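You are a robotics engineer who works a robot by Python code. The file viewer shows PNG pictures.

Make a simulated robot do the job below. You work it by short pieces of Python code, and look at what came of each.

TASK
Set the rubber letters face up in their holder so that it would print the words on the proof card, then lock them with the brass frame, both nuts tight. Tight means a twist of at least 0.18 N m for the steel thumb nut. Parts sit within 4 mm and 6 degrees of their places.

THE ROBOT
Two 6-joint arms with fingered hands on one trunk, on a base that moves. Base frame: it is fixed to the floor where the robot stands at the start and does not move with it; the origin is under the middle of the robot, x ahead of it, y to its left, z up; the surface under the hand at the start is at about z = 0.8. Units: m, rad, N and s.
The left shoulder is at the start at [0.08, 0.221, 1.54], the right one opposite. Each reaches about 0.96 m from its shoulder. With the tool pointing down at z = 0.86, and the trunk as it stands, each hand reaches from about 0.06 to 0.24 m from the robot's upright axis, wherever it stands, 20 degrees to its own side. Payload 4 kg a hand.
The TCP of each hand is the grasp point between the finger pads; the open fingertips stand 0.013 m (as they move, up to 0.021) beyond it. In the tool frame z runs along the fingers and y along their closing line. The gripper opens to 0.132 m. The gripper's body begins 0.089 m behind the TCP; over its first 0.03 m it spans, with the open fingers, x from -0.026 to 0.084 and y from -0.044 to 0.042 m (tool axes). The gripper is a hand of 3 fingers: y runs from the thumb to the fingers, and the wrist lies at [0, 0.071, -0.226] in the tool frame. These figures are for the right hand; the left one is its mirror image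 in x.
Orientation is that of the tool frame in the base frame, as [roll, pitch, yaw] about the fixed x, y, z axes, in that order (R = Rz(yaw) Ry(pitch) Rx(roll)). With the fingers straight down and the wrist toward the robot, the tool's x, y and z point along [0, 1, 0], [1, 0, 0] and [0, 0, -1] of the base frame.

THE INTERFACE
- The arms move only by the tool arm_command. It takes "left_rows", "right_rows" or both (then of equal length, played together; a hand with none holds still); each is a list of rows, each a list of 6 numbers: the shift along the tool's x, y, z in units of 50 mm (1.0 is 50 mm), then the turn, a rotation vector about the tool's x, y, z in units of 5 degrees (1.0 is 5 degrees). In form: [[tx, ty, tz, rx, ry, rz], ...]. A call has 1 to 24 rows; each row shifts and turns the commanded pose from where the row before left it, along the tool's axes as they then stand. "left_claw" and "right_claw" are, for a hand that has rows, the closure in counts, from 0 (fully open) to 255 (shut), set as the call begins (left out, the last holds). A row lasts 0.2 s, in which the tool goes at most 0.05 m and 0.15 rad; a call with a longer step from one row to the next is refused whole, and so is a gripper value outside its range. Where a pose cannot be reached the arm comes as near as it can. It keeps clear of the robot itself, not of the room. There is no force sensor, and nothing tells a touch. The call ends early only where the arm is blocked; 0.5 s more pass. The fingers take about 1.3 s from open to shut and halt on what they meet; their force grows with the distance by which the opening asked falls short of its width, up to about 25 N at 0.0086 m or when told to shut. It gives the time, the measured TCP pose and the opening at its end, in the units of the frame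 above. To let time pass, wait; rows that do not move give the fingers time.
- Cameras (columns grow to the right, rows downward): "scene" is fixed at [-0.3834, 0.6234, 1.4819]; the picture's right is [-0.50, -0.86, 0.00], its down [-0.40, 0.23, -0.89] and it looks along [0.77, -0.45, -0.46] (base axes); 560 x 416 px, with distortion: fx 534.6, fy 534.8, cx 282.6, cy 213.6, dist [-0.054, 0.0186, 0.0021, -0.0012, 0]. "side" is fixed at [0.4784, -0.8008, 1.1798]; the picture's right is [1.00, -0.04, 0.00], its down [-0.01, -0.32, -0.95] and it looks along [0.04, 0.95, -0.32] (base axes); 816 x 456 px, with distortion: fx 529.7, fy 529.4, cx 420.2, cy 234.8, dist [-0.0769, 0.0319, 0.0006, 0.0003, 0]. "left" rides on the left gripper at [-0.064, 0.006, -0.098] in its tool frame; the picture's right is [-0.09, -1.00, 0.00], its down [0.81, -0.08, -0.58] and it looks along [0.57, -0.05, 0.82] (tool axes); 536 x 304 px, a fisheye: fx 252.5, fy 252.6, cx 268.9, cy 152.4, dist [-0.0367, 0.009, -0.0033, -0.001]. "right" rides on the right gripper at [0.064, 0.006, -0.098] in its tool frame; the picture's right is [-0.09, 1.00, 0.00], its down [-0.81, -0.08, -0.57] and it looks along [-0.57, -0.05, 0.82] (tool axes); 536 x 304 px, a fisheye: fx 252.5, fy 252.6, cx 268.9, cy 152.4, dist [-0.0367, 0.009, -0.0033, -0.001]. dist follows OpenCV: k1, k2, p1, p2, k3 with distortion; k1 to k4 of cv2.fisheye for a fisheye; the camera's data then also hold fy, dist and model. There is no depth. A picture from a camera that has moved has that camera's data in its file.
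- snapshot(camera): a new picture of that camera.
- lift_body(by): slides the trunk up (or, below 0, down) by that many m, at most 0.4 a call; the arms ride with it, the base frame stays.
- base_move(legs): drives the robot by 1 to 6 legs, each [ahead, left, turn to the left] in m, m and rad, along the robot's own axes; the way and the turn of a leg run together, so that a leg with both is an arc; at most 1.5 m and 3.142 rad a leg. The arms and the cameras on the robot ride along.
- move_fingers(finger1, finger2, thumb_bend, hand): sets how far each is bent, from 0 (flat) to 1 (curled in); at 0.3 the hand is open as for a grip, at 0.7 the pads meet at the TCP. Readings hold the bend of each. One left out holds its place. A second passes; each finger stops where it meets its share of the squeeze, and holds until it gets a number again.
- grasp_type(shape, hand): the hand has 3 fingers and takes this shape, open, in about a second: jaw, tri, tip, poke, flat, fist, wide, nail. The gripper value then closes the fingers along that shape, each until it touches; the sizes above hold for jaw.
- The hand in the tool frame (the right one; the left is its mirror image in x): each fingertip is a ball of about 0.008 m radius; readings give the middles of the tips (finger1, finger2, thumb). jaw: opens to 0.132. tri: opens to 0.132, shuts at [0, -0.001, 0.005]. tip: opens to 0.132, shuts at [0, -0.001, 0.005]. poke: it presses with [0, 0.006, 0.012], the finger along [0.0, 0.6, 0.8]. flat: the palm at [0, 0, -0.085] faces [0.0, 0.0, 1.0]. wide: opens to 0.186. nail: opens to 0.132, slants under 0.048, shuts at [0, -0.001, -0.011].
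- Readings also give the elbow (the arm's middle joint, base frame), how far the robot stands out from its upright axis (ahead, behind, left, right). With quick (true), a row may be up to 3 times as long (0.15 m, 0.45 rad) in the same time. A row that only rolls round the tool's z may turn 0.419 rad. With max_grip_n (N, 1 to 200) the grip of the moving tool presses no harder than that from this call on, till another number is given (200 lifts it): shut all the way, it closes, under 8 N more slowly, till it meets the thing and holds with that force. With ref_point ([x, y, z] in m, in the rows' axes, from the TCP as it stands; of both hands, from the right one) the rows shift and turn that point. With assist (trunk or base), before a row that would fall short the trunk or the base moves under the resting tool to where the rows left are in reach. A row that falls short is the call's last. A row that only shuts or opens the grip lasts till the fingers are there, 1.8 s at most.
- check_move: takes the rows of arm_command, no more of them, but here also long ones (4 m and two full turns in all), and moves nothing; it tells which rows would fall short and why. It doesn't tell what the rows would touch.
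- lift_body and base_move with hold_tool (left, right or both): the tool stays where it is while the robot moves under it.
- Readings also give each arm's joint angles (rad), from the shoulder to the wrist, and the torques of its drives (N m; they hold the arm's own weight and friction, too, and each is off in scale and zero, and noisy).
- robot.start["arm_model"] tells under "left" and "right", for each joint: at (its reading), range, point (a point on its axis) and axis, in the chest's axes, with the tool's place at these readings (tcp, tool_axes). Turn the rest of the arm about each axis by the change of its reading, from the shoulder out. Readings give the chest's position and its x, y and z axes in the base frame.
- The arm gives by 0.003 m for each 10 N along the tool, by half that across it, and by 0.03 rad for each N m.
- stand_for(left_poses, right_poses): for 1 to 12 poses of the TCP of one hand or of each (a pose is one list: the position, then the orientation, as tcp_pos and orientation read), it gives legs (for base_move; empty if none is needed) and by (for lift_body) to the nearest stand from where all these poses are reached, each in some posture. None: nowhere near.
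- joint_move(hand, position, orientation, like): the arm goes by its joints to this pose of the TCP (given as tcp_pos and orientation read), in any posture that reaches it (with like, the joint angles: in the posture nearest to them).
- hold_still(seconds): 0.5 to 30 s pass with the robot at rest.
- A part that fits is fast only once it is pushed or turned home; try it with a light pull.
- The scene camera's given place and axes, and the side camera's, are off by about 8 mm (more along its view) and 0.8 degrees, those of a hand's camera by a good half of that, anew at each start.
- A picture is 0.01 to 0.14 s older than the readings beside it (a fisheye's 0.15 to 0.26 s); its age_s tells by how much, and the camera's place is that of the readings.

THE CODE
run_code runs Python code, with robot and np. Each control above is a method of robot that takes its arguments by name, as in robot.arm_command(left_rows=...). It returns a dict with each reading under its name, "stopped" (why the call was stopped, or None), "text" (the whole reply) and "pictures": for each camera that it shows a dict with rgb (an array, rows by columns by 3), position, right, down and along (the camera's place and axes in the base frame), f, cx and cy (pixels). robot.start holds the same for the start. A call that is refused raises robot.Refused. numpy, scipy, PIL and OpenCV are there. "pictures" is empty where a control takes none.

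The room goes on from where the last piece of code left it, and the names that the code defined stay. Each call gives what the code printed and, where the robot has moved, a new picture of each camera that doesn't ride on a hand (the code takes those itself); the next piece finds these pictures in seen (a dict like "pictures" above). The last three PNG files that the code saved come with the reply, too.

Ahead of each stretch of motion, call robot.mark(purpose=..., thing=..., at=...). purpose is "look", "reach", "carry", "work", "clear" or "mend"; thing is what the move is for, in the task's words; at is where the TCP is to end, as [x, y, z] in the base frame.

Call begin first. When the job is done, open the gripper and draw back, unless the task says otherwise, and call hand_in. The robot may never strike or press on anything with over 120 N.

Request:
begin()

```text
The code runs in /workdir/runs/start0.
time_s: 0.0
left_tcp_pos: [0.2224, 0.7509, 1.0199]
left_orientation: [-3.14, 0.002, 1.571]
left_grip_width: 0.1316
left_shape: jaw
left_bend: [0.3, 0.3, 0.3]
left_fingertips: [[-0.0121, 0.0735, 0.0055], [0.0121, 0.0739, 0.0047], [0.0, -0.0744, 0.0041]]
left_joint angles: [1.19, 0.536, 0.0, 1.176, -0.688, -1.922, -1.365]
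left_joint torques: [1.73, 19.9, -0.36, 7.69, -0.74, -0.29, -0.39]
left_elbow: [0.1611, 0.4278, 1.2386]
right_tcp_pos: [0.6516, -0.0674, 1.021]
right_orientation: [-3.139, 0.001, 1.572]
right_grip_width: 0.1318
right_shape: jaw
right_bend: [0.3, 0.3, 0.3]
right_fingertips: [[0.0123, 0.0737, 0.0048], [-0.0117, 0.0743, 0.0049], [0.0001, -0.0749, 0.0044]]
right_joint angles: [-0.232, 0.983, 0.0, 0.356, 0.166, -2.018, 0.251]
right_joint torques: [-0.64, 22.2, -1.74, 6.44, -0.07, -0.81, -0.06]
right_elbow: [0.4055, -0.1444, 1.367]
trunk travel left (down, up): [-0.792, 0.048]
robot x, y, heading: [0.0017, 0.0013, -0.001]
stands out: [0.784, 0.29, 0.797, 0.304]
chest position: [0.0037, 0.0017, 1.5393]
chest axes: [[1.0, 0.0, -0.0027], [0.0, 1.0, -0.0019], [0.0027, 0.0019, 1.0]]
at 0 s; pictures: scene, side
```

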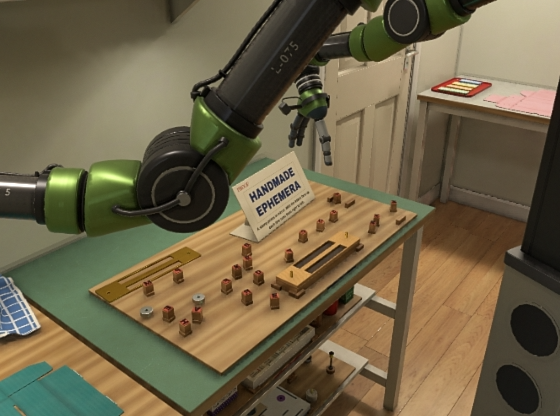

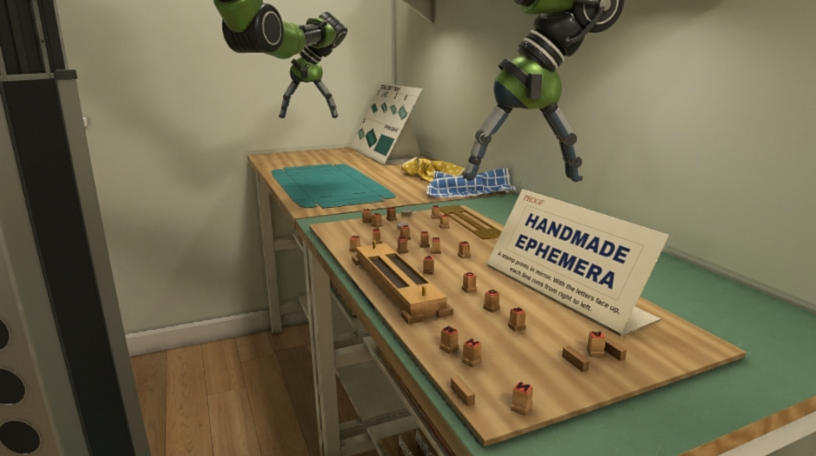

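```python
import numpy as np, cv2, pickle
from PIL import Image
print(robot.start.keys())
print(robot.start['arm_model'])
pics={}
for c in ['scene','side','left','right']:
    r=robot.snapshot(camera=c)
    p=r['pictures'][c]; pics[c]=p
    print(c,{k:v for k,v in p.items() if k!='rgb'})
def save(rgb,name,s=1,box=None):
    if box: rgb=rgb[box[1]:box[3],box[0]:box[2]]
    Image.fromarray(cv2.resize(rgb,None,fx=s,fy=s,interpolation=cv2.INTER_CUBIC)).save(name)
save(pics['scene']['rgb'],'a.png',4,(70,130,440,400))
save(pics['side']['rgb'],'b.png',3,(290,170,760,456))
save(np.vstack([pics['left']['rgb'],pics['right']['rgb']]),'c.png',2)
print(r['text'])
```

```text
dict_keys(['stopped', 'text', 'time_s', 'left_tcp_pos', 'left_orientation', 'left_grip_width', 'left_shape', 'left_bend', 'left_fingertips', 'left_joint angles', 'left_joint torques', 'left_elbow', 'right_tcp_pos', 'right_orientation', 'right_grip_width', 'right_shape', 'right_bend', 'right_fingertips', 'right_joint angles', 'right_joint torques', 'right_elbow', 'trunk travel left (down, up)', 'robot x, y, heading', 'stands out', 'chest position', 'chest axes', 'pictures', 'arm_model'])
{'left': {'at': [1.19031, 0.53512, 0.0, 1.1767, -0.68714, -1.92108, -1.3645], 'range': [[-1.8675, 1.8675], [-1.15192, 2.16421], [0.0, 0.0], [0.03491, 2.56563], [-2.86234, 2.86234], [-2.00713, 2.00713], [-3.00197, 3.00197]], 'point': [[0.0755, 0.2178, 0.1044], [0.0758, 0.218, 0.0008], [0.0973, 0.2714, -0.0959], [0.1597, 0.4264, -0.3019], [0.202, 0.532, -0.3237], [0.2874, 0.7457, -0.2904], [0.2427, 0.7459, -0.3442]], 'axis': [[-0.0027, -0.0019, 1.0], [0.9285, -0.3713, 0.0019], [0.0, 0.0, 0.0], [0.9285, -0.3713, 0.0019], [-0.3673, -0.919, -0.1433], [0.7526, -0.2031, -0.6264], [0.6394, -0.002, 0.7689]], 'slides': [False, False, False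, False, False, False, False], 'tcp': [0.2177, 0.7463, -0.5163], 'tool_axes': [[-0.0001, 1.0, 0.0027], [1.0, 0.0, 0.0044], [0.0044, 0.0027, -1.0]]}, 'right': {'at': [-0.23213, 0.98227, 0.0, 0.35657, 0.16493, -2.01708, 0.25063], 'range': [[-1.8675, 1.8675], [-1.15192, 2.16421], [0.0, 0.0], [0.03491, 2.56563], [-2.86234, 2.86234], [-2.00713, 2.00713], [-3.00197, 3.00197]], 'point': [[0.0755, -0.2239, 0.1035], [0.0758, -0.2237, -0.0001], [0.167, -0.202, -0.0622], [0.4003, -0.1467, -0.1756], [0.4956, -0.1241, -0.2374], [0.7161, -0.0719, -0.2901], [0.6713, -0.0718, -0.3439]], 'axis': [[0.0027, 0.0019, -1.0], [0.2301, -0.9732, -0.0012], [0.0, 0.0, 0.0], [0.2301, -0.9732, -0.0012], [0.9478, 0.2244, -0.2268], [0.1907, -0.9683, -0.1611], [-0.6397, 0.0019, -0.7686]], 'slides': [False, False, False, False, False, False, False], 'tcp': [0.6462, -0.0714, -0.516], 'tool_axes': [[-0.0001, 1.0, 0.0026], [1.0, 0.0001, 0.004], [0.004, 0.0026, -1.0]]}}
scene {'position': array([-0.3834,  0.6234,  1.4819]), 'right': array([-0.5044, -0.8635,  0.    ]), 'down': array([-0.3967,  0.2317, -0.8882]), 'along': array([ 0.767 , -0.448 , -0.4594]), 'f': 534.6, 'cx': 282.6, 'cy': 213.6, 'fy': 534.8, 'dist': array([-0.054 ,  0.0186,  0.0021, -0.0012,  0.    ]), 'model': 'radial', 'age_s': 0.061}
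side {'position': array([ 0.4784, -0.8008,  1.1798]), 'right': array([ 0.9991, -0.0413,  0.    ]), 'down': array([-0.0131, -0.3164, -0.9485]), 'along': array([ 0.0391,  0.9477, -0.3167]), 'f': 529.7, 'cx': 420.2, 'cy': 234.8, 'fy': 529.4, 'dist': array([-0.0769,  0.0319,  0.0006,  0.0003,  0.    ]), 'model': 'radial', 'age_s': 0.105}
left {'position': array([0.2312, 0.686 , 1.1169]), 'right': array([-0.9957, -0.0926,  0.0014]), 'down': array([-0.075 ,  0.8147,  0.575 ]), 'along': array([-0.0543,  0.5724, -0.8181]), 'f': 252.5, 'cx': 268.9, 'cy': 152.4, 'fy': 252.6, 'dist': array([-0.0367,  0.009 , -0.0033, -0.001 ]), 'model': 'fisheye', 'age_s': 0.156}
right {'position': array([ 0.657 , -0.0031,  1.1179]), 'right': array([ 9.957e-01, -9.290e-02, -8.000e-04]), 'down': array([-0.0755, -0.8144,  0.5755]), 'along': array([-0.0541, -0.5729, -0.8178]), 'f': 252.5, 'cx': 268.9, 'cy': 152.4, 'fy': 252.6, 'dist': array([-0.0367,  0.009 , -0.0033, -0.001 ]), 'model': 'fisheye', 'age_s': 0.216}
taken
at 0 s; pictures: a.png, b.png, c.png
```

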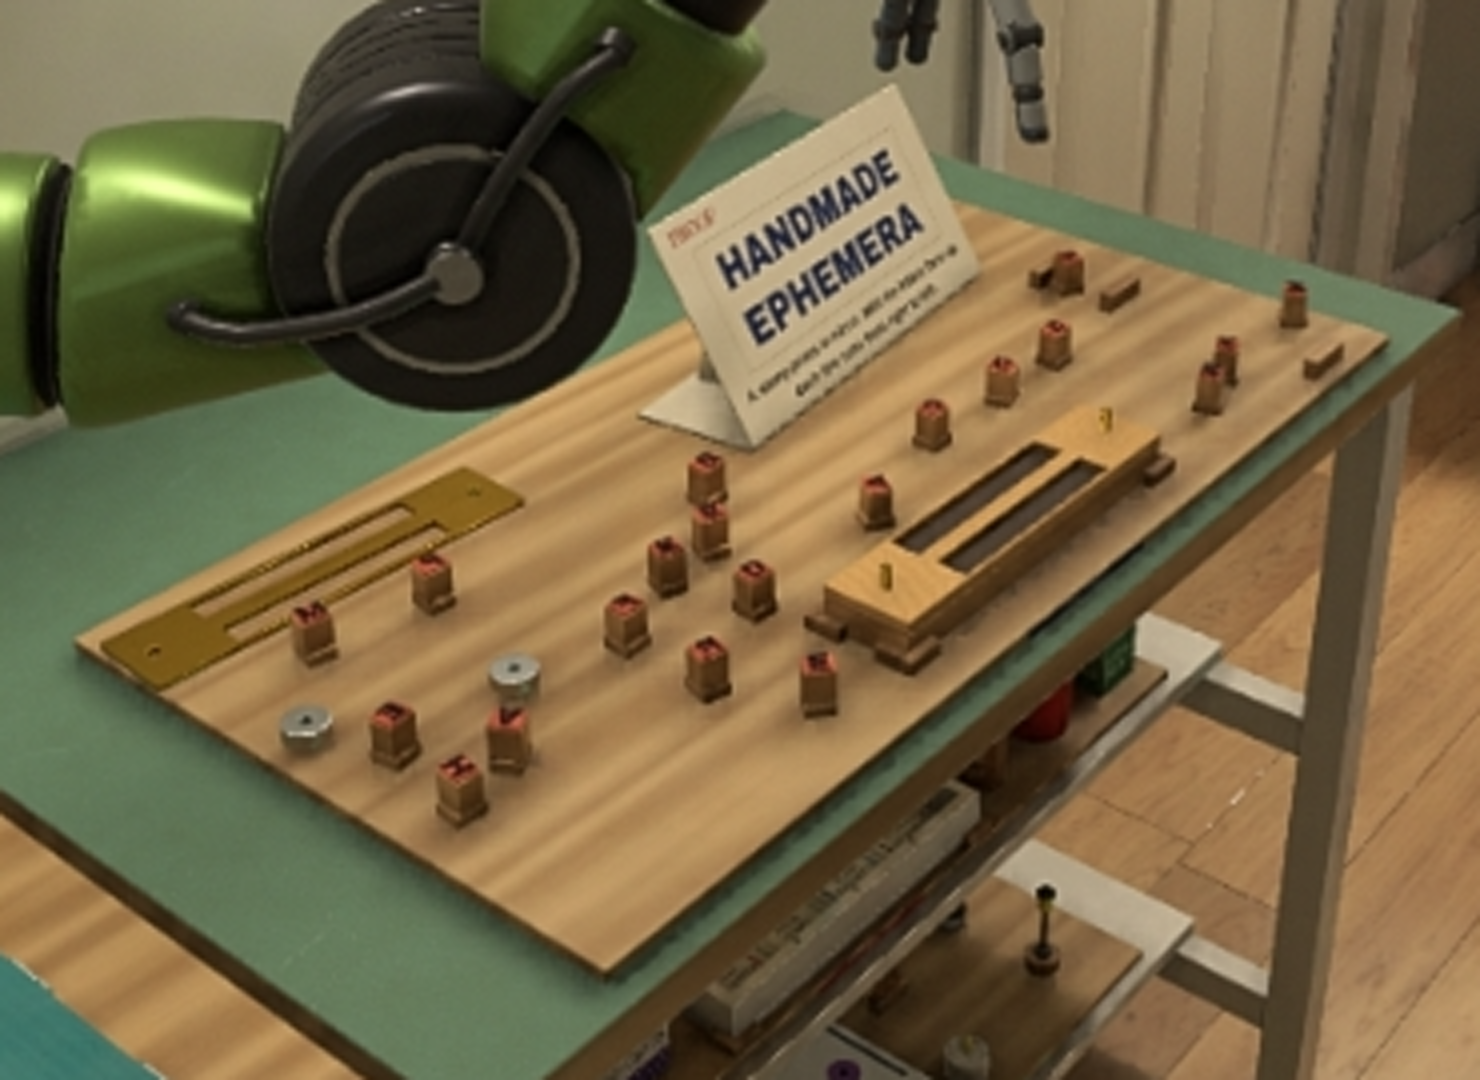

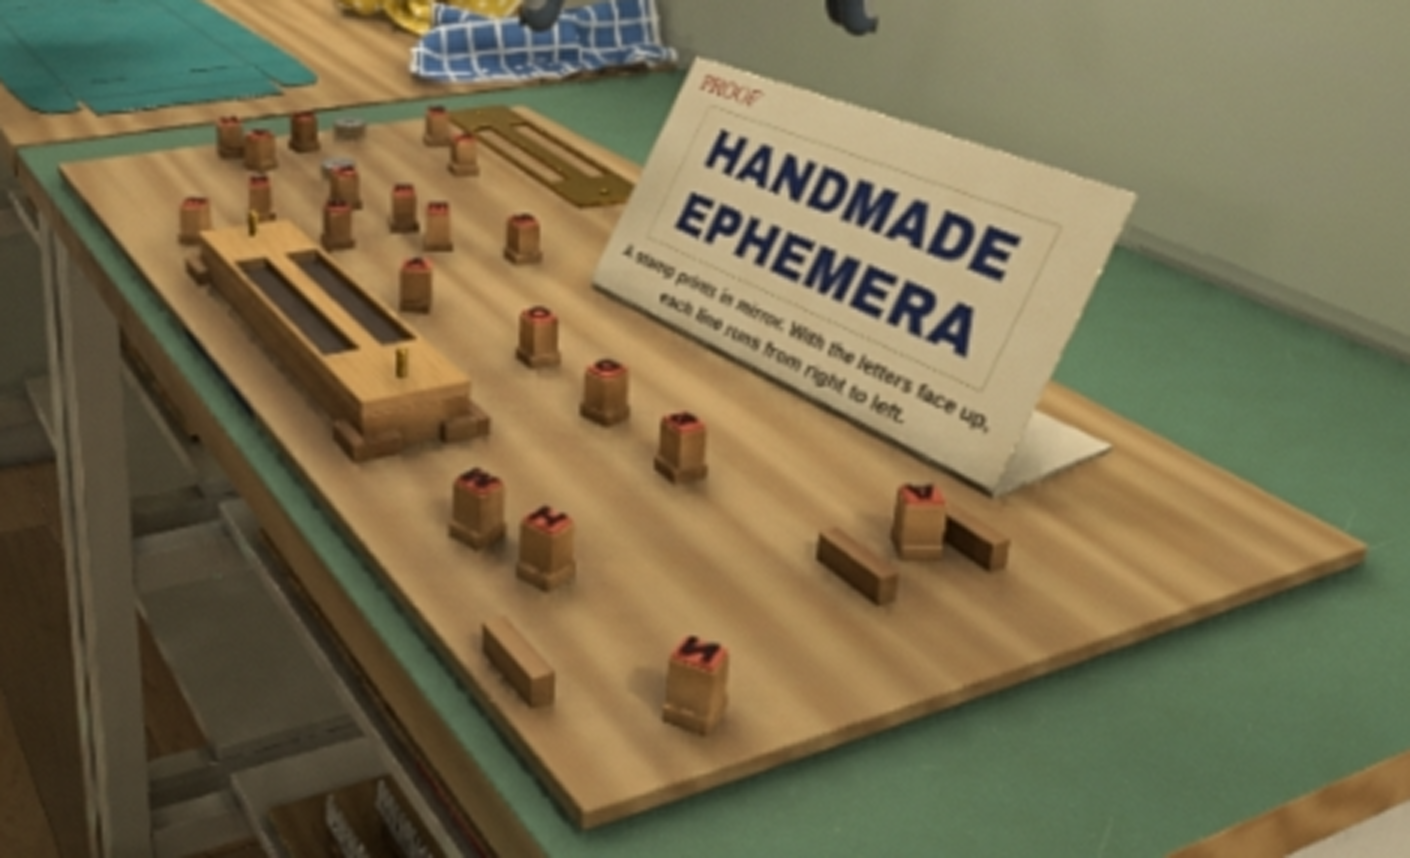

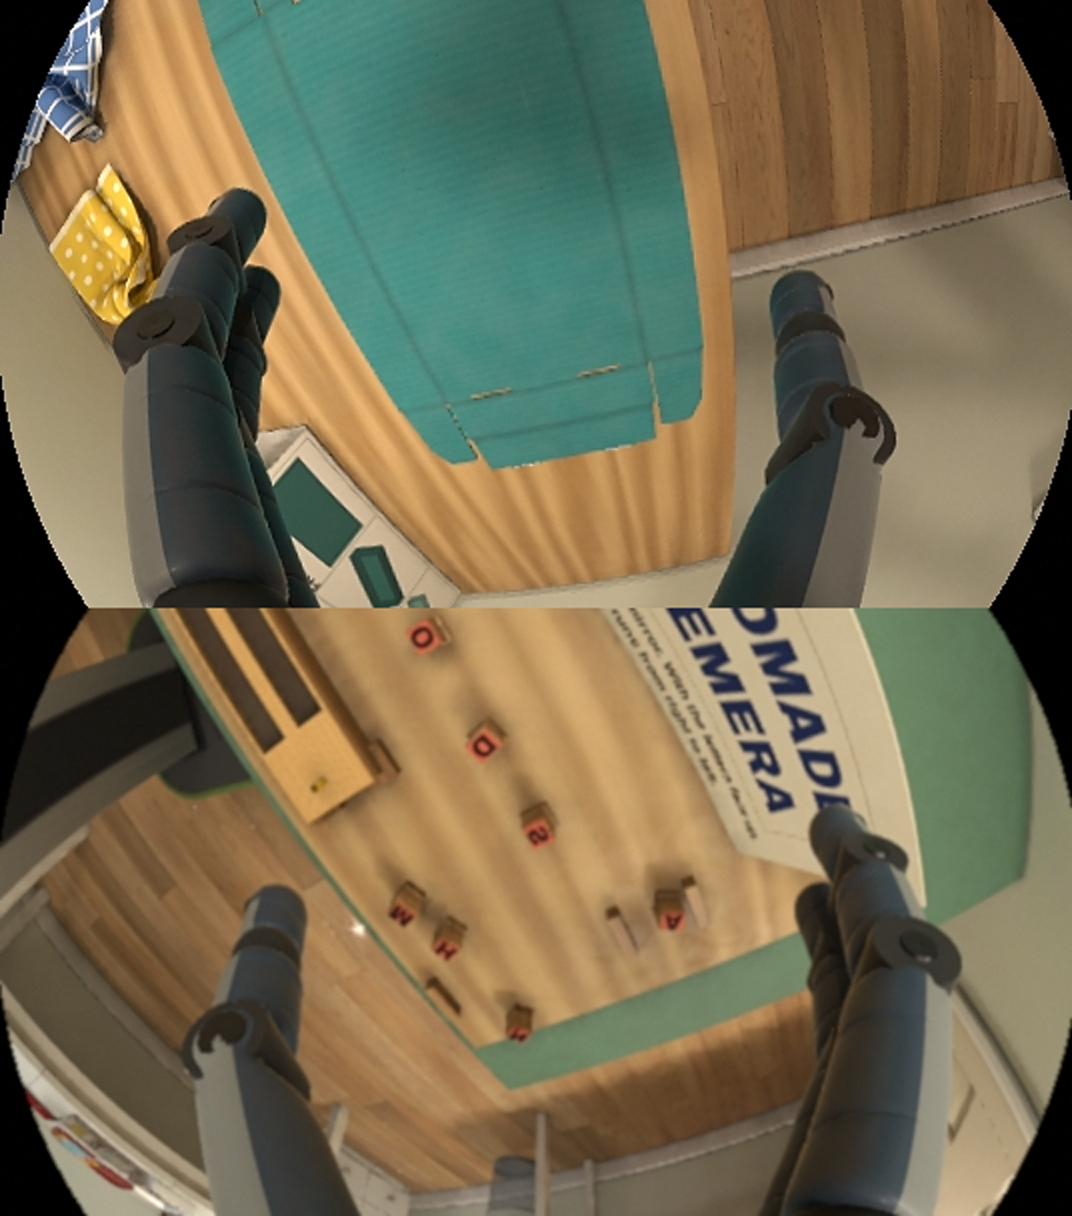

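```python
from scipy.spatial.transform import Rotation as Rot
def camR(p): 
    R=np.array([p['right'],p['down'],p['along']],float)
    u,s,vt=np.linalg.svd(R); return u@vt
def proj(p,X):
    X=np.asarray(X,float); sh=X.shape[:-1]; X=X.reshape(-1,3)
    c=(X-p['position'])@camR(p).T
    d=p['dist']
    if p['model']=='fisheye':
        r=np.hypot(c[:,0],c[:,1])+1e-12; th=np.arctan2(r,c[:,2])
        td=th*(1+d[0]*th**2+d[1]*th**4+d[2]*th**6+d[3]*th**8)
        x=c[:,0]/r*td; y=c[:,1]/r*td
    else:
        a=c[:,0]/c[:,2]; b=c[:,1]/c[:,2]; r2=a*a+b*b
        k=1+d[0]*r2+d[1]*r2**2+d[4]*r2**3
        x=a*k+2*d[2]*a*b+d[3]*(r2+2*a*a); y=b*k+d[2]*(r2+2*b*b)+2*d[3]*a*b
    return np.stack([p['f']*x+p['cx'],p['fy']*y+p['cy']],-1).reshape(sh+(2,))
def ray(p,uv):
    uv=np.asarray(uv,float).reshape(-1,1,2)
    K=np.array([[p['f'],0,p['cx']],[0,p['fy'],p['cy']],[0,0,1]])
    if p['model']=='fisheye': n=cv2.fisheye.undistortPoints(uv,K,np.array(p['dist'],float).reshape(4,1))
    else: n=cv2.undistortPoints(uv,K,np.array(p['dist'],float))
    n=n.reshape(-1,2); v=np.c_[n,np.ones(len(n))]@camR(p)
    v/=np.linalg.norm(v,axis=1)[:,None]
    return v[0] if len(v)==1 else v
def onz(p,uv,z):
    v=np.atleast_2d(ray(p,uv)); t=(z-p['position'][2])/v[:,2]
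    X=p['position']+v*t[:,None]
    return X[0] if len(X)==1 else X
def tri(obs):
    A=np.zeros((3,3)); b=np.zeros(3)
    for p,uv in obs:
        v=ray(p,uv); M=np.eye(3)-np.outer(v,v); A+=M; b+=M@p['position']
    X=np.linalg.solve(A,b)
    return X,[np.round(proj(p,X)-uv,1) for p,uv in obs]
def topdown(p,z,x0,x1,y0,y1,res=0.0005,grid=0.05):
    # picture: up=+x, left=+y
    xs=np.arange(x1,x0,-res); ys=np.arange(y1,y0,-res)
    X,Y=np.meshgrid(xs,ys,indexing='ij')
    uv=proj(p,np.stack([X,Y,np.full_like(X,z)],-1)).astype(np.float32)
    im=cv2.remap(p['rgb'],uv[...,0],uv[...,1],cv2.INTER_CUBIC)
    if grid:
        for x in np.arange(np.ceil(x0/grid)*grid,x1,grid):
            r=int(round((x1-x)/res)); cv2.line(im,(0,r),(12,r),(0,255,255),1); cv2.putText(im,'%.2f'%x,(14,r+4),0,0.4,(0,255,255),1)
            for y in np.arange(np.ceil(y0/grid)*grid,y1,grid):
                c=int(round((y1-y)/res)); cv2.drawMarker(im,(c,r),(0,255,255),cv2.MARKER_CROSS,5,1)
        for y in np.arange(np.ceil(y0/grid)*grid,y1,grid):
            c=int(round((y1-y)/res)); cv2.putText(im,'%.2f'%y,(c-15,12),0,0.4,(0,255,255),1)
    return im
S=pics['scene'];D=pics['side'];Rr=pics['right']
sa=lambda u,v:(70+(u+.5)/4-.5,130+(v+.5)/4-.5)
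sb=lambda u,v:(290+(u+.5)/3-.5,170+(v+.5)/3-.5)
sc=lambda u,v:((u+.5)/2-.5,(v-608+.5)/2-.5)
for n,o in dict(corner_nr=[(S,sa(1388,339)),(D,sb(585,815)),(Rr,sc(478,1047))],
   corner_nl=[(S,sa(606,970)),(D,sb(61,165))],
   corner_fl=[(S,sa(76,638)),(D,sb(525,106))],
   studR=[(S,sa(1106,409)),(D,sb(402,350)),(Rr,sc(315,788))],
   studL=[(S,sa(886,565)),(D,sb(253,212))],
   holderNR=[(S,sa(1160,436)),(D,sb(361,403)),(Rr,sc(308,823))],
   holderNL=[(S,sa(912,622)),(D,sb(201,233))],
   N=[(S,sa(1294,289)),(D,sb(699,652)),(Rr,sc(518,1031))],
   A=[(S,sa(1068,258)),(D,sb(921,493)),(Rr,sc(672,918))],
   Sx=[(S,sa(1055,327)),(D,sb(683,420)),(Rr,sc(539,835))],
   cardTL=[(S,sa(648,230)),(D,sb(697,57))],
   cardTR=[(S,sa(893,85)),(D,sb(1136,194))],
   cardBL=[(S,sa(752,446)),(D,sb(593,287))],
   cardBR=[(S,sa(980,272)),(D,sb(995,493))],
   ).items():
    X,e=tri(o); print(n,X.round(4),e)
save(topdown(S,0.835,0.15,0.85,-0.4,0.55,0.0007),'a.png')
save(topdown(D,0.835,0.15,0.85,-0.4,0.55,0.0007),'b.png')
save(topdown(Rr,0.835,0.35,0.8,-0.4,0.1,0.0004),'c.png')
```

```text
corner_nr [ 0.5634 -0.3627  0.8069] [array([ 0.7, -2.3]), array([0.7, 2.1]), array([-1.2, -3.1])]
corner_nl [0.2711 0.3663 0.816 ] [array([-1. , -1.2]), array([-0.9,  0.8])]
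corner_fl [0.6441 0.5098 0.8164] [array([-1.1, -2.4]), array([-1.2,  1.8])]
studR [ 0.5141 -0.0808  0.8534] [array([ 0.7, -2.1]), array([0.5, 3.1]), array([-2.2, -3.3])]
studL [0.429  0.13   0.8568] [array([-0.8, -1.2]), array([-1.1,  1.2])]
holderNR [ 0.4933 -0.1078  0.8378] [array([ 0.9, -2.4]), array([0.7, 3.3]), array([-2.2, -3.6])]
holderNL [0.3958 0.1343 0.8419] [array([-0.9, -1.2]), array([-1.2,  1.2])]
N [ 0.6102 -0.3126  0.8365] [array([ 0.2, -1.9]), array([-0.8,  2. ]), array([-0.5, -2.3])]
A [ 0.7306 -0.2066  0.838 ] [array([ 0.3, -2.4]), array([-1.4,  3. ]), array([-0.3, -3. ])]
Sx [ 0.6432 -0.1345  0.8394] [array([ 0.5, -2.3]), array([-0.1,  2.8]), array([-1.4, -3.8])]
cardTL [0.7012 0.1352 0.9485] [array([-0.8, -2.2]), array([-1.6,  2.7])]
cardTR [ 0.8485 -0.1282  0.945 ] [array([-0.6, -2.2]), array([-2.4,  4.2])]
cardBL [0.6378 0.1001 0.8154] [array([-0.5, -1. ]), array([-0.9,  1.2])]
cardBR [ 0.7835 -0.1637  0.8126] [array([-0.7, -1.5]), array([-2. ,  2.8])]
at 0 s; pictures: a.png, b.png, c.png
```

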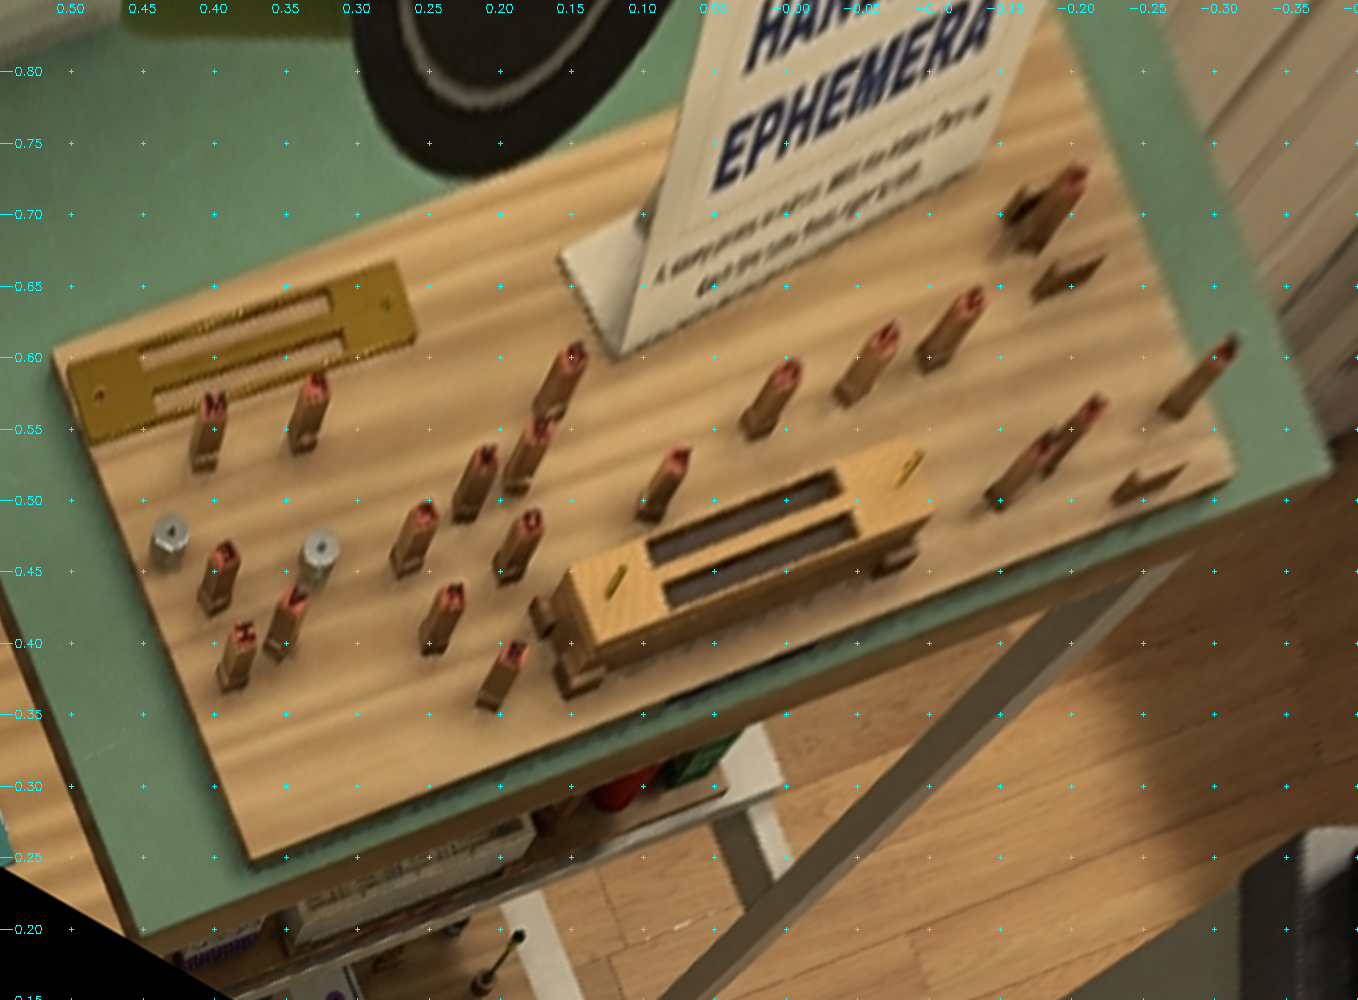

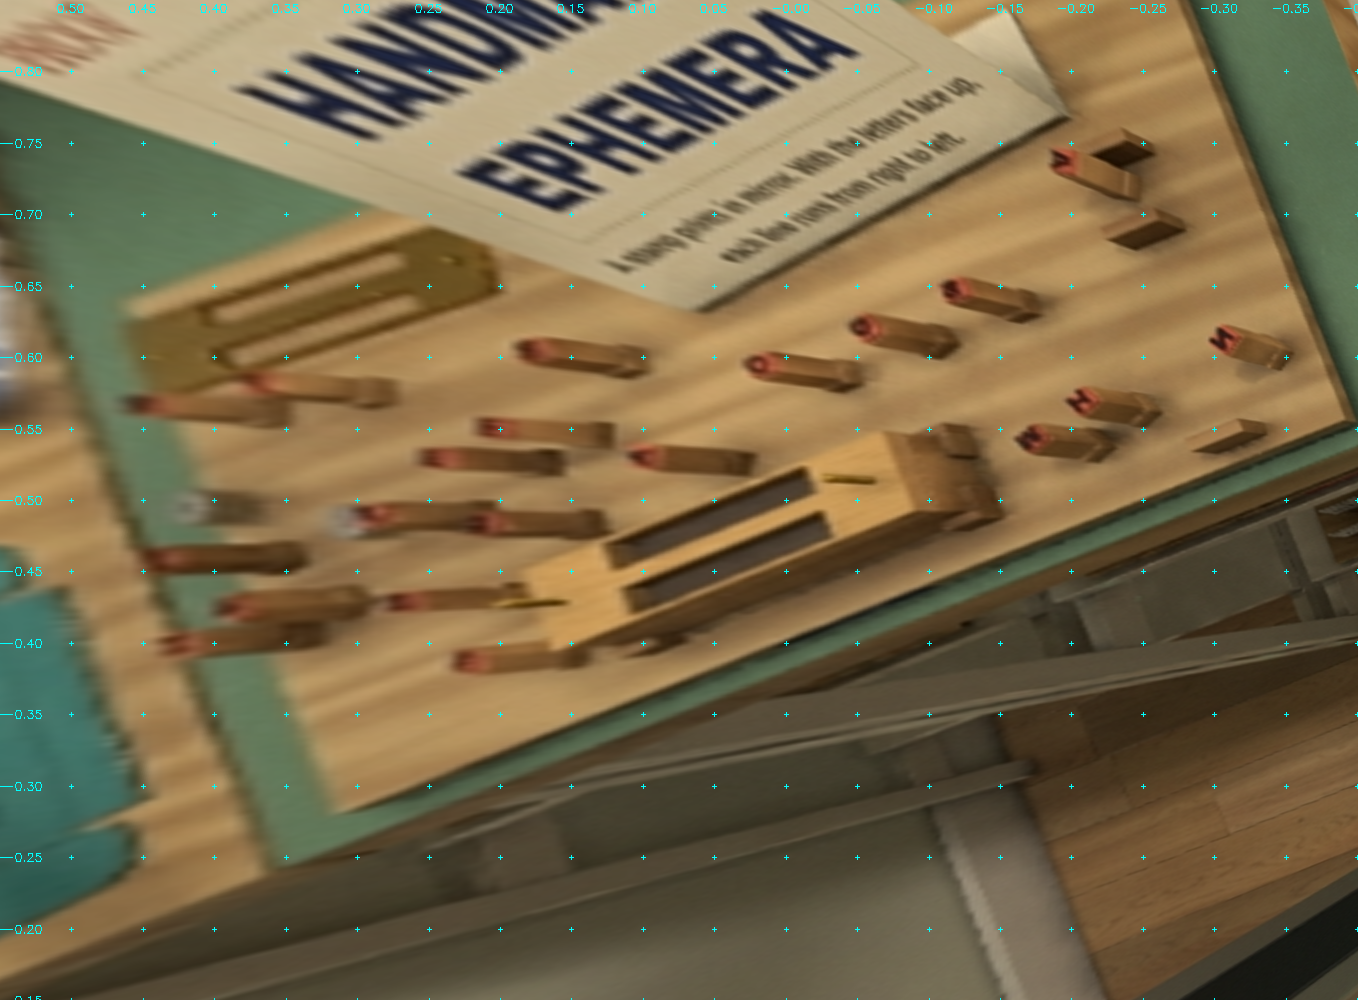

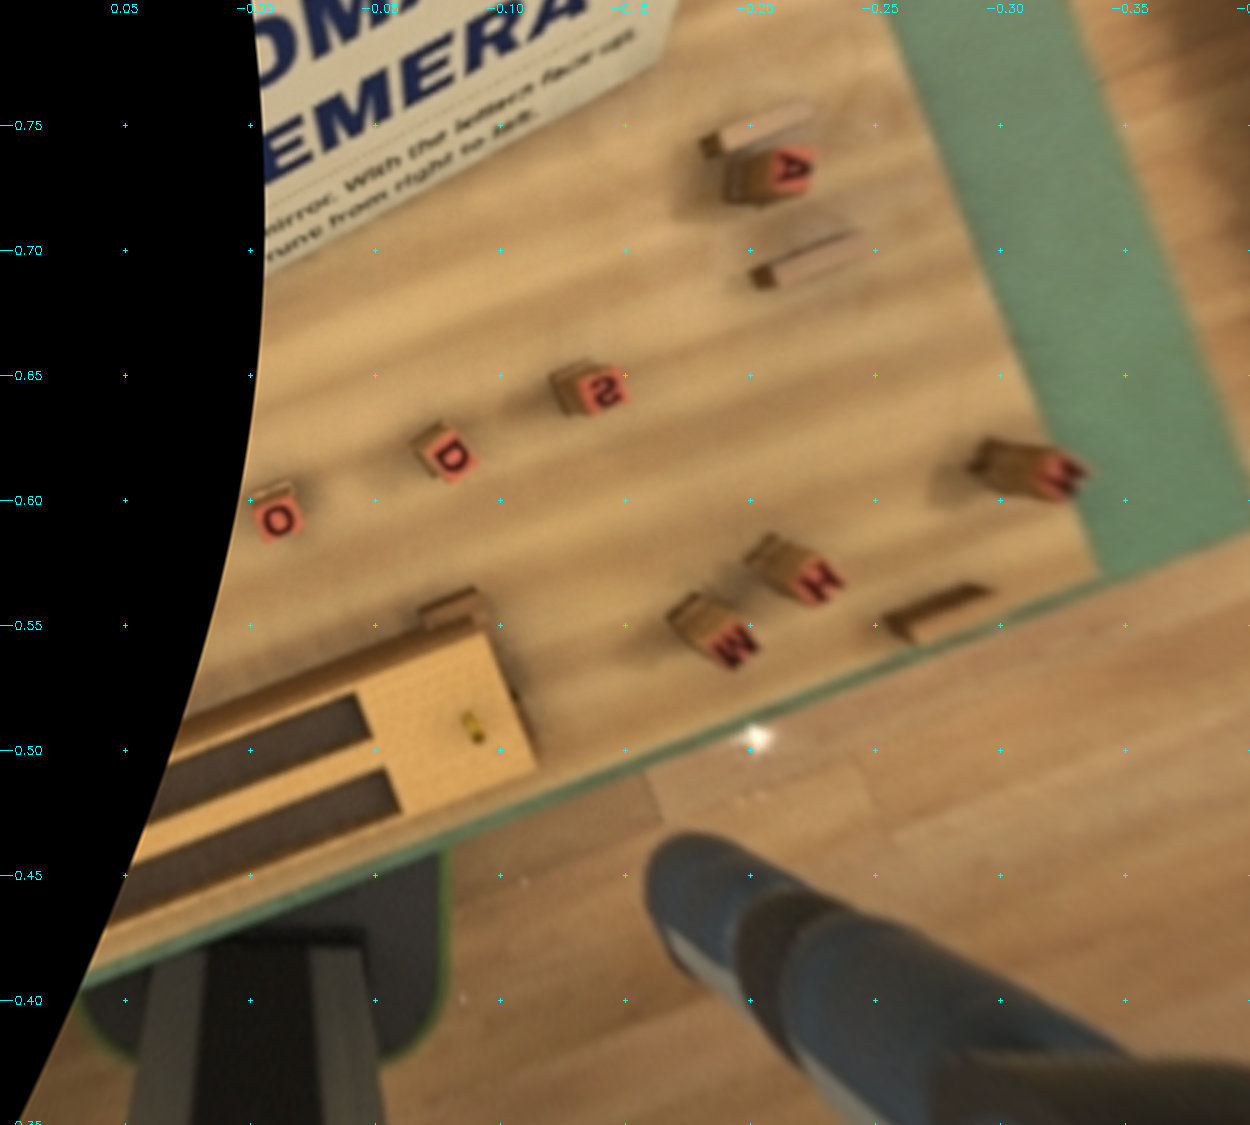

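```python
AM=robot.start['arm_model']
def rotax(a,t):
    a=np.asarray(a,float); n=np.linalg.norm(a)
    if n<1e-6: return np.eye(3)
    a=a/n; K=np.array([[0,-a[2],a[1]],[a[2],0,-a[0]],[-a[1],a[0],0]])
    return np.eye(3)+np.sin(t)*K+(1-np.cos(t))*K@K
def fk(h,q,full=False):
    m=AM[h]; R=np.eye(3); t=np.zeros(3); P=[];A=[]
    for i in range(7):
        p=np.array(m['point'][i]); a=np.array(m['axis'][i])
        P.append(R@p+t); A.append(R@a)
        Ri=rotax(a,q[i]-m['at'][i]); ti=p-Ri@p
        t=R@ti+t; R=R@Ri
    T=np.array(m['tool_axes']).T; u,s,vt=np.linalg.svd(T); T=u@vt
    pos=R@np.array(m['tcp'])+t
    if full: return pos,R@T,np.array(P),np.array(A)
    return pos,R@T
IDX=[0,1,3,4,5,6]
def ik(h,pos,R,q0,it=60):
    q=np.array(q0,float); rg=np.array(AM[h]['range'])
    for k in range(it):
        p,Rq,P,A=fk(h,q,True)
        e=np.r_[pos-p,0.3*Rot.from_matrix(R@Rq.T).as_rotvec()]
        if np.linalg.norm(e)<2e-4: return q,True
        J=np.array([np.r_[np.cross(A[i],p-P[i]),0.3*A[i]] for i in IDX]).T
        dq=np.linalg.solve(J.T@J+1e-4*np.eye(6),J.T@e)
        dq*=min(1,0.4/np.abs(dq).max())
        q[IDX]+=dq; q=np.clip(q,rg[:,0],rg[:,1])
    return q,False
def Rdown(psi):
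    # psi: heading of the tool's y axis (thumb->fingers), degrees
    a=np.radians(psi); y=np.array([np.cos(a),np.sin(a),0]); z=np.array([0,0,-1.]); return np.c_[np.cross(y,z),y,z]
def sweep(h,pos,chest_z,base=(0,0,0)):
    Rb=rotax([0,0,1],np.radians(base[2])); c=np.array([base[0],base[1],chest_z])
    pl=Rb.T@(np.array(pos)-c)
    out=[]
    q0=np.array(AM[h]['at']); q0[0]=0.3 if h=='left' else -0.0
    q0[4]=0;q0[6]=0;q0[1]=0.5;q0[3]=1.2;q0[5]=-1.5
    for st in [0,30,-30,60,-60,90,-90,180]:
        q,ok=ik(h,pl,Rb.T@Rdown(st),q0,100)
        if ok: break
    if not ok: return None
    res=[]
    for sg in (-1,1):
        qq=q.copy(); a=st
        while abs(a-st)<360:
            q2,ok=ik(h,pl,Rb.T@Rdown(a+sg*10),qq,25)
            if not ok: break
            qq=q2;a+=sg*10
        res.append(a)
    return res
import time
for cz in [1.45,1.35,1.3,1.25,1.2,1.1]:
    print(cz)
    for h,pos in [('left',(0.47,0.03,0.85)),('left',(0.45,0.38,0.83)),('left',(0.58,0.2,0.83)),('right',(0.47,0.03,0.85)),('right',(0.73,-0.2,0.83)),('right',(0.56,-0.2,0.83))]:
        print('  ',h,pos,sweep(h,pos,cz))
```

```text
1.45
   left (0.47, 0.03, 0.85) [40, 140]
   left (0.45, 0.38, 0.83) [-150, -40]
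   left (0.58, 0.2, 0.83) [30, 170]
   right (0.47, 0.03, 0.85) [-140, -30]
   right (0.73, -0.2, 0.83) None
   right (0.56, -0.2, 0.83) [50, 170]
1.35
   left (0.47, 0.03, 0.85) [60, 140]
   left (0.45, 0.38, 0.83) [-150, -60]
   left (0.58, 0.2, 0.83) [70, 170]
   right (0.47, 0.03, 0.85) [-140, -50]
   right (0.73, -0.2, 0.83) [-170, -90]
   right (0.56, -0.2, 0.83) [80, 170]
1.3
   left (0.47, 0.03, 0.85) [70, 140]
   left (0.45, 0.38, 0.83) [-140, -70]
   left (0.58, 0.2, 0.83) [90, 170]
   right (0.47, 0.03, 0.85) [-130, -60]
   right (0.73, -0.2, 0.83) [80, 170]
   right (0.56, -0.2, 0.83) [90, 170]
1.25
   left (0.47, 0.03, 0.85) [80, 140]
   left (0.45, 0.38, 0.83) [-140, -80]
   left (0.58, 0.2, 0.83) None
   right (0.47, 0.03, 0.85) [-130, -70]
   right (0.73, -0.2, 0.83) [-170, -60]
   right (0.56, -0.2, 0.83) None
1.2
   left (0.47, 0.03, 0.85) None
   left (0.45, 0.38, 0.83) [140, 190]
   left (0.58, 0.2, 0.83) None
   right (0.47, 0.03, 0.85) [-130, -80]
   right (0.73, -0.2, 0.83) [70, 170]
   right (0.56, -0.2, 0.83) None
1.1
   left (0.47, 0.03, 0.85) None
   left (0.45, 0.38, 0.83) None
   left (0.58, 0.2, 0.83) None
   right (0.47, 0.03, 0.85) None
   right (0.73, -0.2, 0.83) [-160, -90]
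   right (0.56, -0.2, 0.83) None
at 0 s; pictures: none, as the robot has not moved
```

```python
WT=np.array([0,0.071,-0.226])
def wristinfo(h):
    m=AM[h]; p,R,P,A=fk(h,m['at'],True)
    return R.T@(P[5]-p)
WT={h:wristinfo(h) for h in AM}; print(WT)
def sub1(a,u,v):
    u=u-a*(a@u); v=v-a*(a@v); return np.arctan2(a@np.cross(u,v),u@v)
GEO={}
for h in AM:
    m=AM[h]; P=np.array(m['point']); A=np.array(m['axis']); A=A/np.maximum(np.linalg.norm(A,axis=1),1e-9)[:,None]
    T=np.array(m['tool_axes']).T; u,s,vt=np.linalg.svd(T)
    GEO[h]=(P,A,u@vt,np.array(m['at']),np.array(m['range']))
def wrap(a): return (a+np.pi)%(2*np.pi)-np.pi
def ikall(h,pos,R):
    P,A,T,at,rg=GEO[h]
    W=pos+R@WT[h]
    d0=sub1(A[0],P[5]-P[0],W-P[0]); R0=rotax(A[0],d0)
    Wl=R0.T@(W-P[0])+P[0]
    u=P[5]-P[3]; v=P[1]-P[3]; a=A[3]
    u2=u-a*(a@u); v2=v-a*(a@v); w=Wl-P[1]; w=w-a*(a@w)
    c=(u2@u2+v2@v2-w@w)/(2*np.linalg.norm(u2)*np.linalg.norm(v2))
    if abs(c)>1: return []
    t0=sub1(a,u,v); out=[]
    for d3 in (wrap(t0+np.arccos(c)),wrap(t0-np.arccos(c))):
        if not(rg[3,0]-0.3<at[3]+d3<rg[3,1]+0.3): continue
        R3=rotax(a,d3); d1=sub1(A[1],R3@u+P[3]-P[1],Wl-P[1])
        Rw=(R0@rotax(A[1],d1)@R3).T@R@T.T
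        g=Rw@A[6]; cc=np.clip(A[4]@g,-1,1); b0=sub1(A[5],A[6],A[4])
        for sg in (1,-1):
            d5=b0+sg*np.arccos(cc); R5=rotax(A[5],d5)
            d4=sub1(A[4],R5@A[6],g); R6=(rotax(A[4],d4)@R5).T@Rw
            d6=sub1(A[6],A[5],R6@A[5])
            q=wrap(at+np.array([d0,d1,0,d3,d4,d5,d6]))
            mg=np.minimum(q-rg[:,0],rg[:,1]-q); mg[2]=9
            out.append((q,mg.min(),int(mg.argmin())))
    return out
def tochest(pos,R,stand):
    x,y,th,cz=stand; Rb=rotax([0,0,1],np.radians(th))
    return Rb.T@(np.array(pos)-np.array([x,y,cz])),Rb.T@R
def line(h,pos,stand,mg=0.03):
    s=['','']
    for psi in range(-180,180,10):
        sol=ikall(h,*tochest(pos,Rdown(psi),stand))
        for b in (0,1):
            c=[x for x in sol if (x[0][5]>0)==bool(b)]
            if not c: s[b]+='.'; continue
            x=max(c,key=lambda x:x[1]); s[b]+='#' if x[1]>mg else str(x[2])
    return s
print(ikall('right',*fk('right',AM['right']['at'])))
print(' '*40,'-180     -90      0        90')
for cz in [1.58,1.54,1.48,1.42]:
  for st in [(0,0,0),(0.12,-0.1,22)]:
    print(cz,st)
    for h,pos in [('left',(0.47,0.03,0.85)),('left',(0.45,0.38,0.83)),('left',(0.58,0.2,0.83)),('right',(0.47,0.03,0.85)),('right',(0.73,-0.2,0.83)),('right',(0.56,-0.2,0.83))]:
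        print('  %-6s %-30s'%(h,pos),*line(h,pos,st+(cz,)))
```

```text
{'left': array([ 6.02507320e-06,  7.06932760e-02, -2.25591934e-01]), 'right': array([ 7.99364323e-05,  7.08030121e-02, -2.25619142e-01])}
[(array([-0.23213   ,  1.12089493,  0.        ,  0.06611417, -2.98609277,
        1.8670264 , -2.91691819]), np.float64(-0.12375276847422212), 4), (array([-0.23213   ,  1.12089493,  0.        ,  0.06611417,  0.15547867,
       -1.86718494,  0.22466142]), np.float64(0.031204168696341572), 3), (array([-0.23213   ,  0.98227   ,  0.        ,  0.35657   , -2.97663905,
        2.01692146, -2.89094601]), np.float64(-0.11429905200322166), 4), (array([-0.23213,  0.98227,  0.     ,  0.35657,  0.16493, -2.01708,
        0.25063]), np.float64(-0.009949999941009313), 5)]
                                         -180     -90      0        90
1.58 (0, 0, 0)
  left   (0.47, 0.03, 0.85)             #################################6## #############444444##############44#
  left   (0.45, 0.38, 0.83)             ##6################################# ##44##############444444############
  left   (0.58, 0.2, 0.83)              6#######.....................####### 4#######.....................######4
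  right  (0.47, 0.03, 0.85)             ###6#############..........######### ##444############..........#########
  right  (0.73, -0.2, 0.83)             .................................... ....................................
  right  (0.56, -0.2, 0.83)             6#########.................######### 44########.................#########
1.58 (0.12, -0.1, 22)
  left   (0.47, 0.03, 0.85)             ##################################6# ##############444444##############44
  left   (0.45, 0.38, 0.83)             ####6############################### ###44##############444444###########
  left   (0.58, 0.2, 0.83)              #6#########................######### 444########................#########
  right  (0.47, 0.03, 0.85)             ######6############################# #####444#############444444#########
  right  (0.73, -0.2, 0.83)             #6###########.............########## 444##########.............##########
  right  (0.56, -0.2, 0.83)             #################################### #44##############444444#############
1.54 (0, 0, 0)
  left   (0.47, 0.03, 0.85)             #################################6## #############444444#############4444
  left   (0.45, 0.38, 0.83)             ##6################################# #444##############444444############
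  left   (0.58, 0.2, 0.83)              6##########..............########### 44#########..............##########4
  right  (0.47, 0.03, 0.85)             ###6################################ ##444##############444444###########
  right  (0.73, -0.2, 0.83)             .................................... ....................................
  right  (0.56, -0.2, 0.83)             6#############..........############ 44############..........###########4
1.54 (0.12, -0.1, 22)
  left   (0.47, 0.03, 0.85)             #############55555555#############6# 4############54444455############444
  left   (0.45, 0.38, 0.83)             ####6############################### ###444#############444444###########
  left   (0.58, 0.2, 0.83)              #6#############........############# 444############........#############
  right  (0.47, 0.03, 0.85)             ######6#############55555555######## #####444############55444445########
  right  (0.73, -0.2, 0.83)             #6################################## 444#############4444444#############
  right  (0.56, -0.2, 0.83)             #################555555############# #44##############444444#############
1.48 (0, 0, 0)
  left   (0.47, 0.03, 0.85)             ###########5555555555############66# ###########5555445555###########4444
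  left   (0.45, 0.38, 0.83)             ##6#############5555555555########## #4444###########5555445555##########
  left   (0.58, 0.2, 0.83)              6################################### 44#############444444#############44
  right  (0.47, 0.03, 0.85)             ###6#############555555555########## ##4444###########555444555##########
  right  (0.73, -0.2, 0.83)             .................................... ....................................
  right  (0.56, -0.2, 0.83)             6################555################ 444#############444444#############4
1.48 (0.12, -0.1, 22)
  left   (0.47, 0.03, 0.85)             ###########555555555555###########66 4##########555555555555##########444
  left   (0.45, 0.38, 0.83)             ####6############5555555555######### ##4444###########5555444555#########
  left   (0.58, 0.2, 0.83)              #6###############55555############## 444#############444444##############
  right  (0.47, 0.03, 0.85)             ######6###########5555555555555##### ####4444##########5555555555555#####
  right  (0.73, -0.2, 0.83)             #6##############5555555############# 444#############5444445#############
  right  (0.56, -0.2, 0.83)             #66###########555555555555########## 4444##########555555555555##########
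1.42 (0, 0, 0)
  left   (0.47, 0.03, 0.85)             #########55555555555555##########66# #########55555555555555#########4444
  left   (0.45, 0.38, 0.83)             ##66##########55555555555555######## #4444#########55555555555555########
  left   (0.58, 0.2, 0.83)              6############55555555555############ 44###########55554455555##########44
  right  (0.47, 0.03, 0.85)             ###66##########55555555555555####### ##4444#########55555555555555#######
  right  (0.73, -0.2, 0.83)             6######........................##### 44#####........................####4
  right  (0.56, -0.2, 0.83)             6############555555555555########### 444##########555554555555##########4
1.42 (0.12, -0.1, 22)
  left   (0.47, 0.03, 0.85)             #########5555555555555555#########66 4########5555555555555555########444
  left   (0.45, 0.38, 0.83)             ###66##########55555555555555####### ##4444#########55555555555555#######
  left   (0.58, 0.2, 0.83)              #6###########555555555555########### 444##########555555455555##########4
  right  (0.47, 0.03, 0.85)             ######6##########555555555555555#### ####4444#########555555555555555####
  right  (0.73, -0.2, 0.83)             #6###########5555555555555########## 4444#########5555554555555#########4
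  right  (0.56, -0.2, 0.83)             #66#########5555555555555555######## 4444########5555555555555555########
at 0 s; pictures: none, as the robot has not moved
```

```python
ST=dict(robot.start)
def upd(r):
    ST.update({k:v for k,v in r.items() if k!='pictures'}); return r
def pose(h):
    return np.array(ST[h+'_tcp_pos'],float),Rot.from_euler('xyz',ST[h+'_orientation']).as_matrix()
LOG=[]
def snap(c,tag=''):
    r=robot.snapshot(camera=c); p=dict(r['pictures'][c]); p['cam']=c; p['tag']=tag
    if c in('left','right'):
        p['tcp'],p['R']=pose(c); p['tips']=np.array(ST[c+'_fingertips']); p['q']=np.array(ST[c+'_joint angles']); p['w']=ST[c+'_grip_width']
    p['i']=len(LOG); LOG.append(p); return p
p0=snap('right','start'); 
robot.mark(purpose='reach',thing='rubber letter H',at=[0.57,-0.22,0.835])
r=upd(robot.grasp_type(shape='tip',hand='right'))
print(r['text'])
p=snap('right','tip'); s=snap('side'); 
save(p['rgb'],'a.png',2.5); save(s['rgb'],'b.png',4,(430,20,630,200))
```

```text
time_s: 0.9
left_tcp_pos: [0.2231, 0.7497, 1.0189]
left_orientation: [-3.14, 0.002, 1.571]
left_grip_width: 0.1316
left_shape: jaw
left_bend: [0.3, 0.3, 0.3]
left_fingertips: [[-0.0121, 0.0735, 0.0055], [0.0121, 0.0739, 0.0047], [0.0, -0.0744, 0.0041]]
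left_joint angles: [1.19, 0.534, 0.0, 1.176, -0.688, -1.922, -1.365]
left_joint torques: [1.33, 19.92, 0.32, 8.5, -0.61, -0.28, -0.43]
left_elbow: [0.1618, 0.427, 1.2347]
right_tcp_pos: [0.6512, -0.0675, 1.0214]
right_orientation: [-3.137, 0.001, 1.572]
right_grip_width: 0.1318
right_shape: tip
right_bend: [0.3, 0.3, 0.3]
right_fingertips: [[0.0123, 0.0737, 0.0048], [-0.0117, 0.0743, 0.0049], [0.0001, -0.0749, 0.0044]]
right_joint angles: [-0.232, 0.981, 0.0, 0.361, 0.164, -2.021, 0.251]
right_joint torques: [-0.46, 22.18, -2.12, 6.32, -0.1, -0.78, -0.03]
right_elbow: [0.4055, -0.1444, 1.367]
trunk travel left (down, up): [-0.792, 0.048]
robot x, y, heading: [0.0017, 0.0013, -0.001]
stands out: [0.784, 0.29, 0.796, 0.304]
chest position: [0.0037, 0.0018, 1.5393]
chest axes: [[1.0, 0.0, -0.0027], [0.0, 1.0, -0.0019], [0.0027, 0.0019, 1.0]]
at 1 s; pictures: scene, side, a.png, b.png
```

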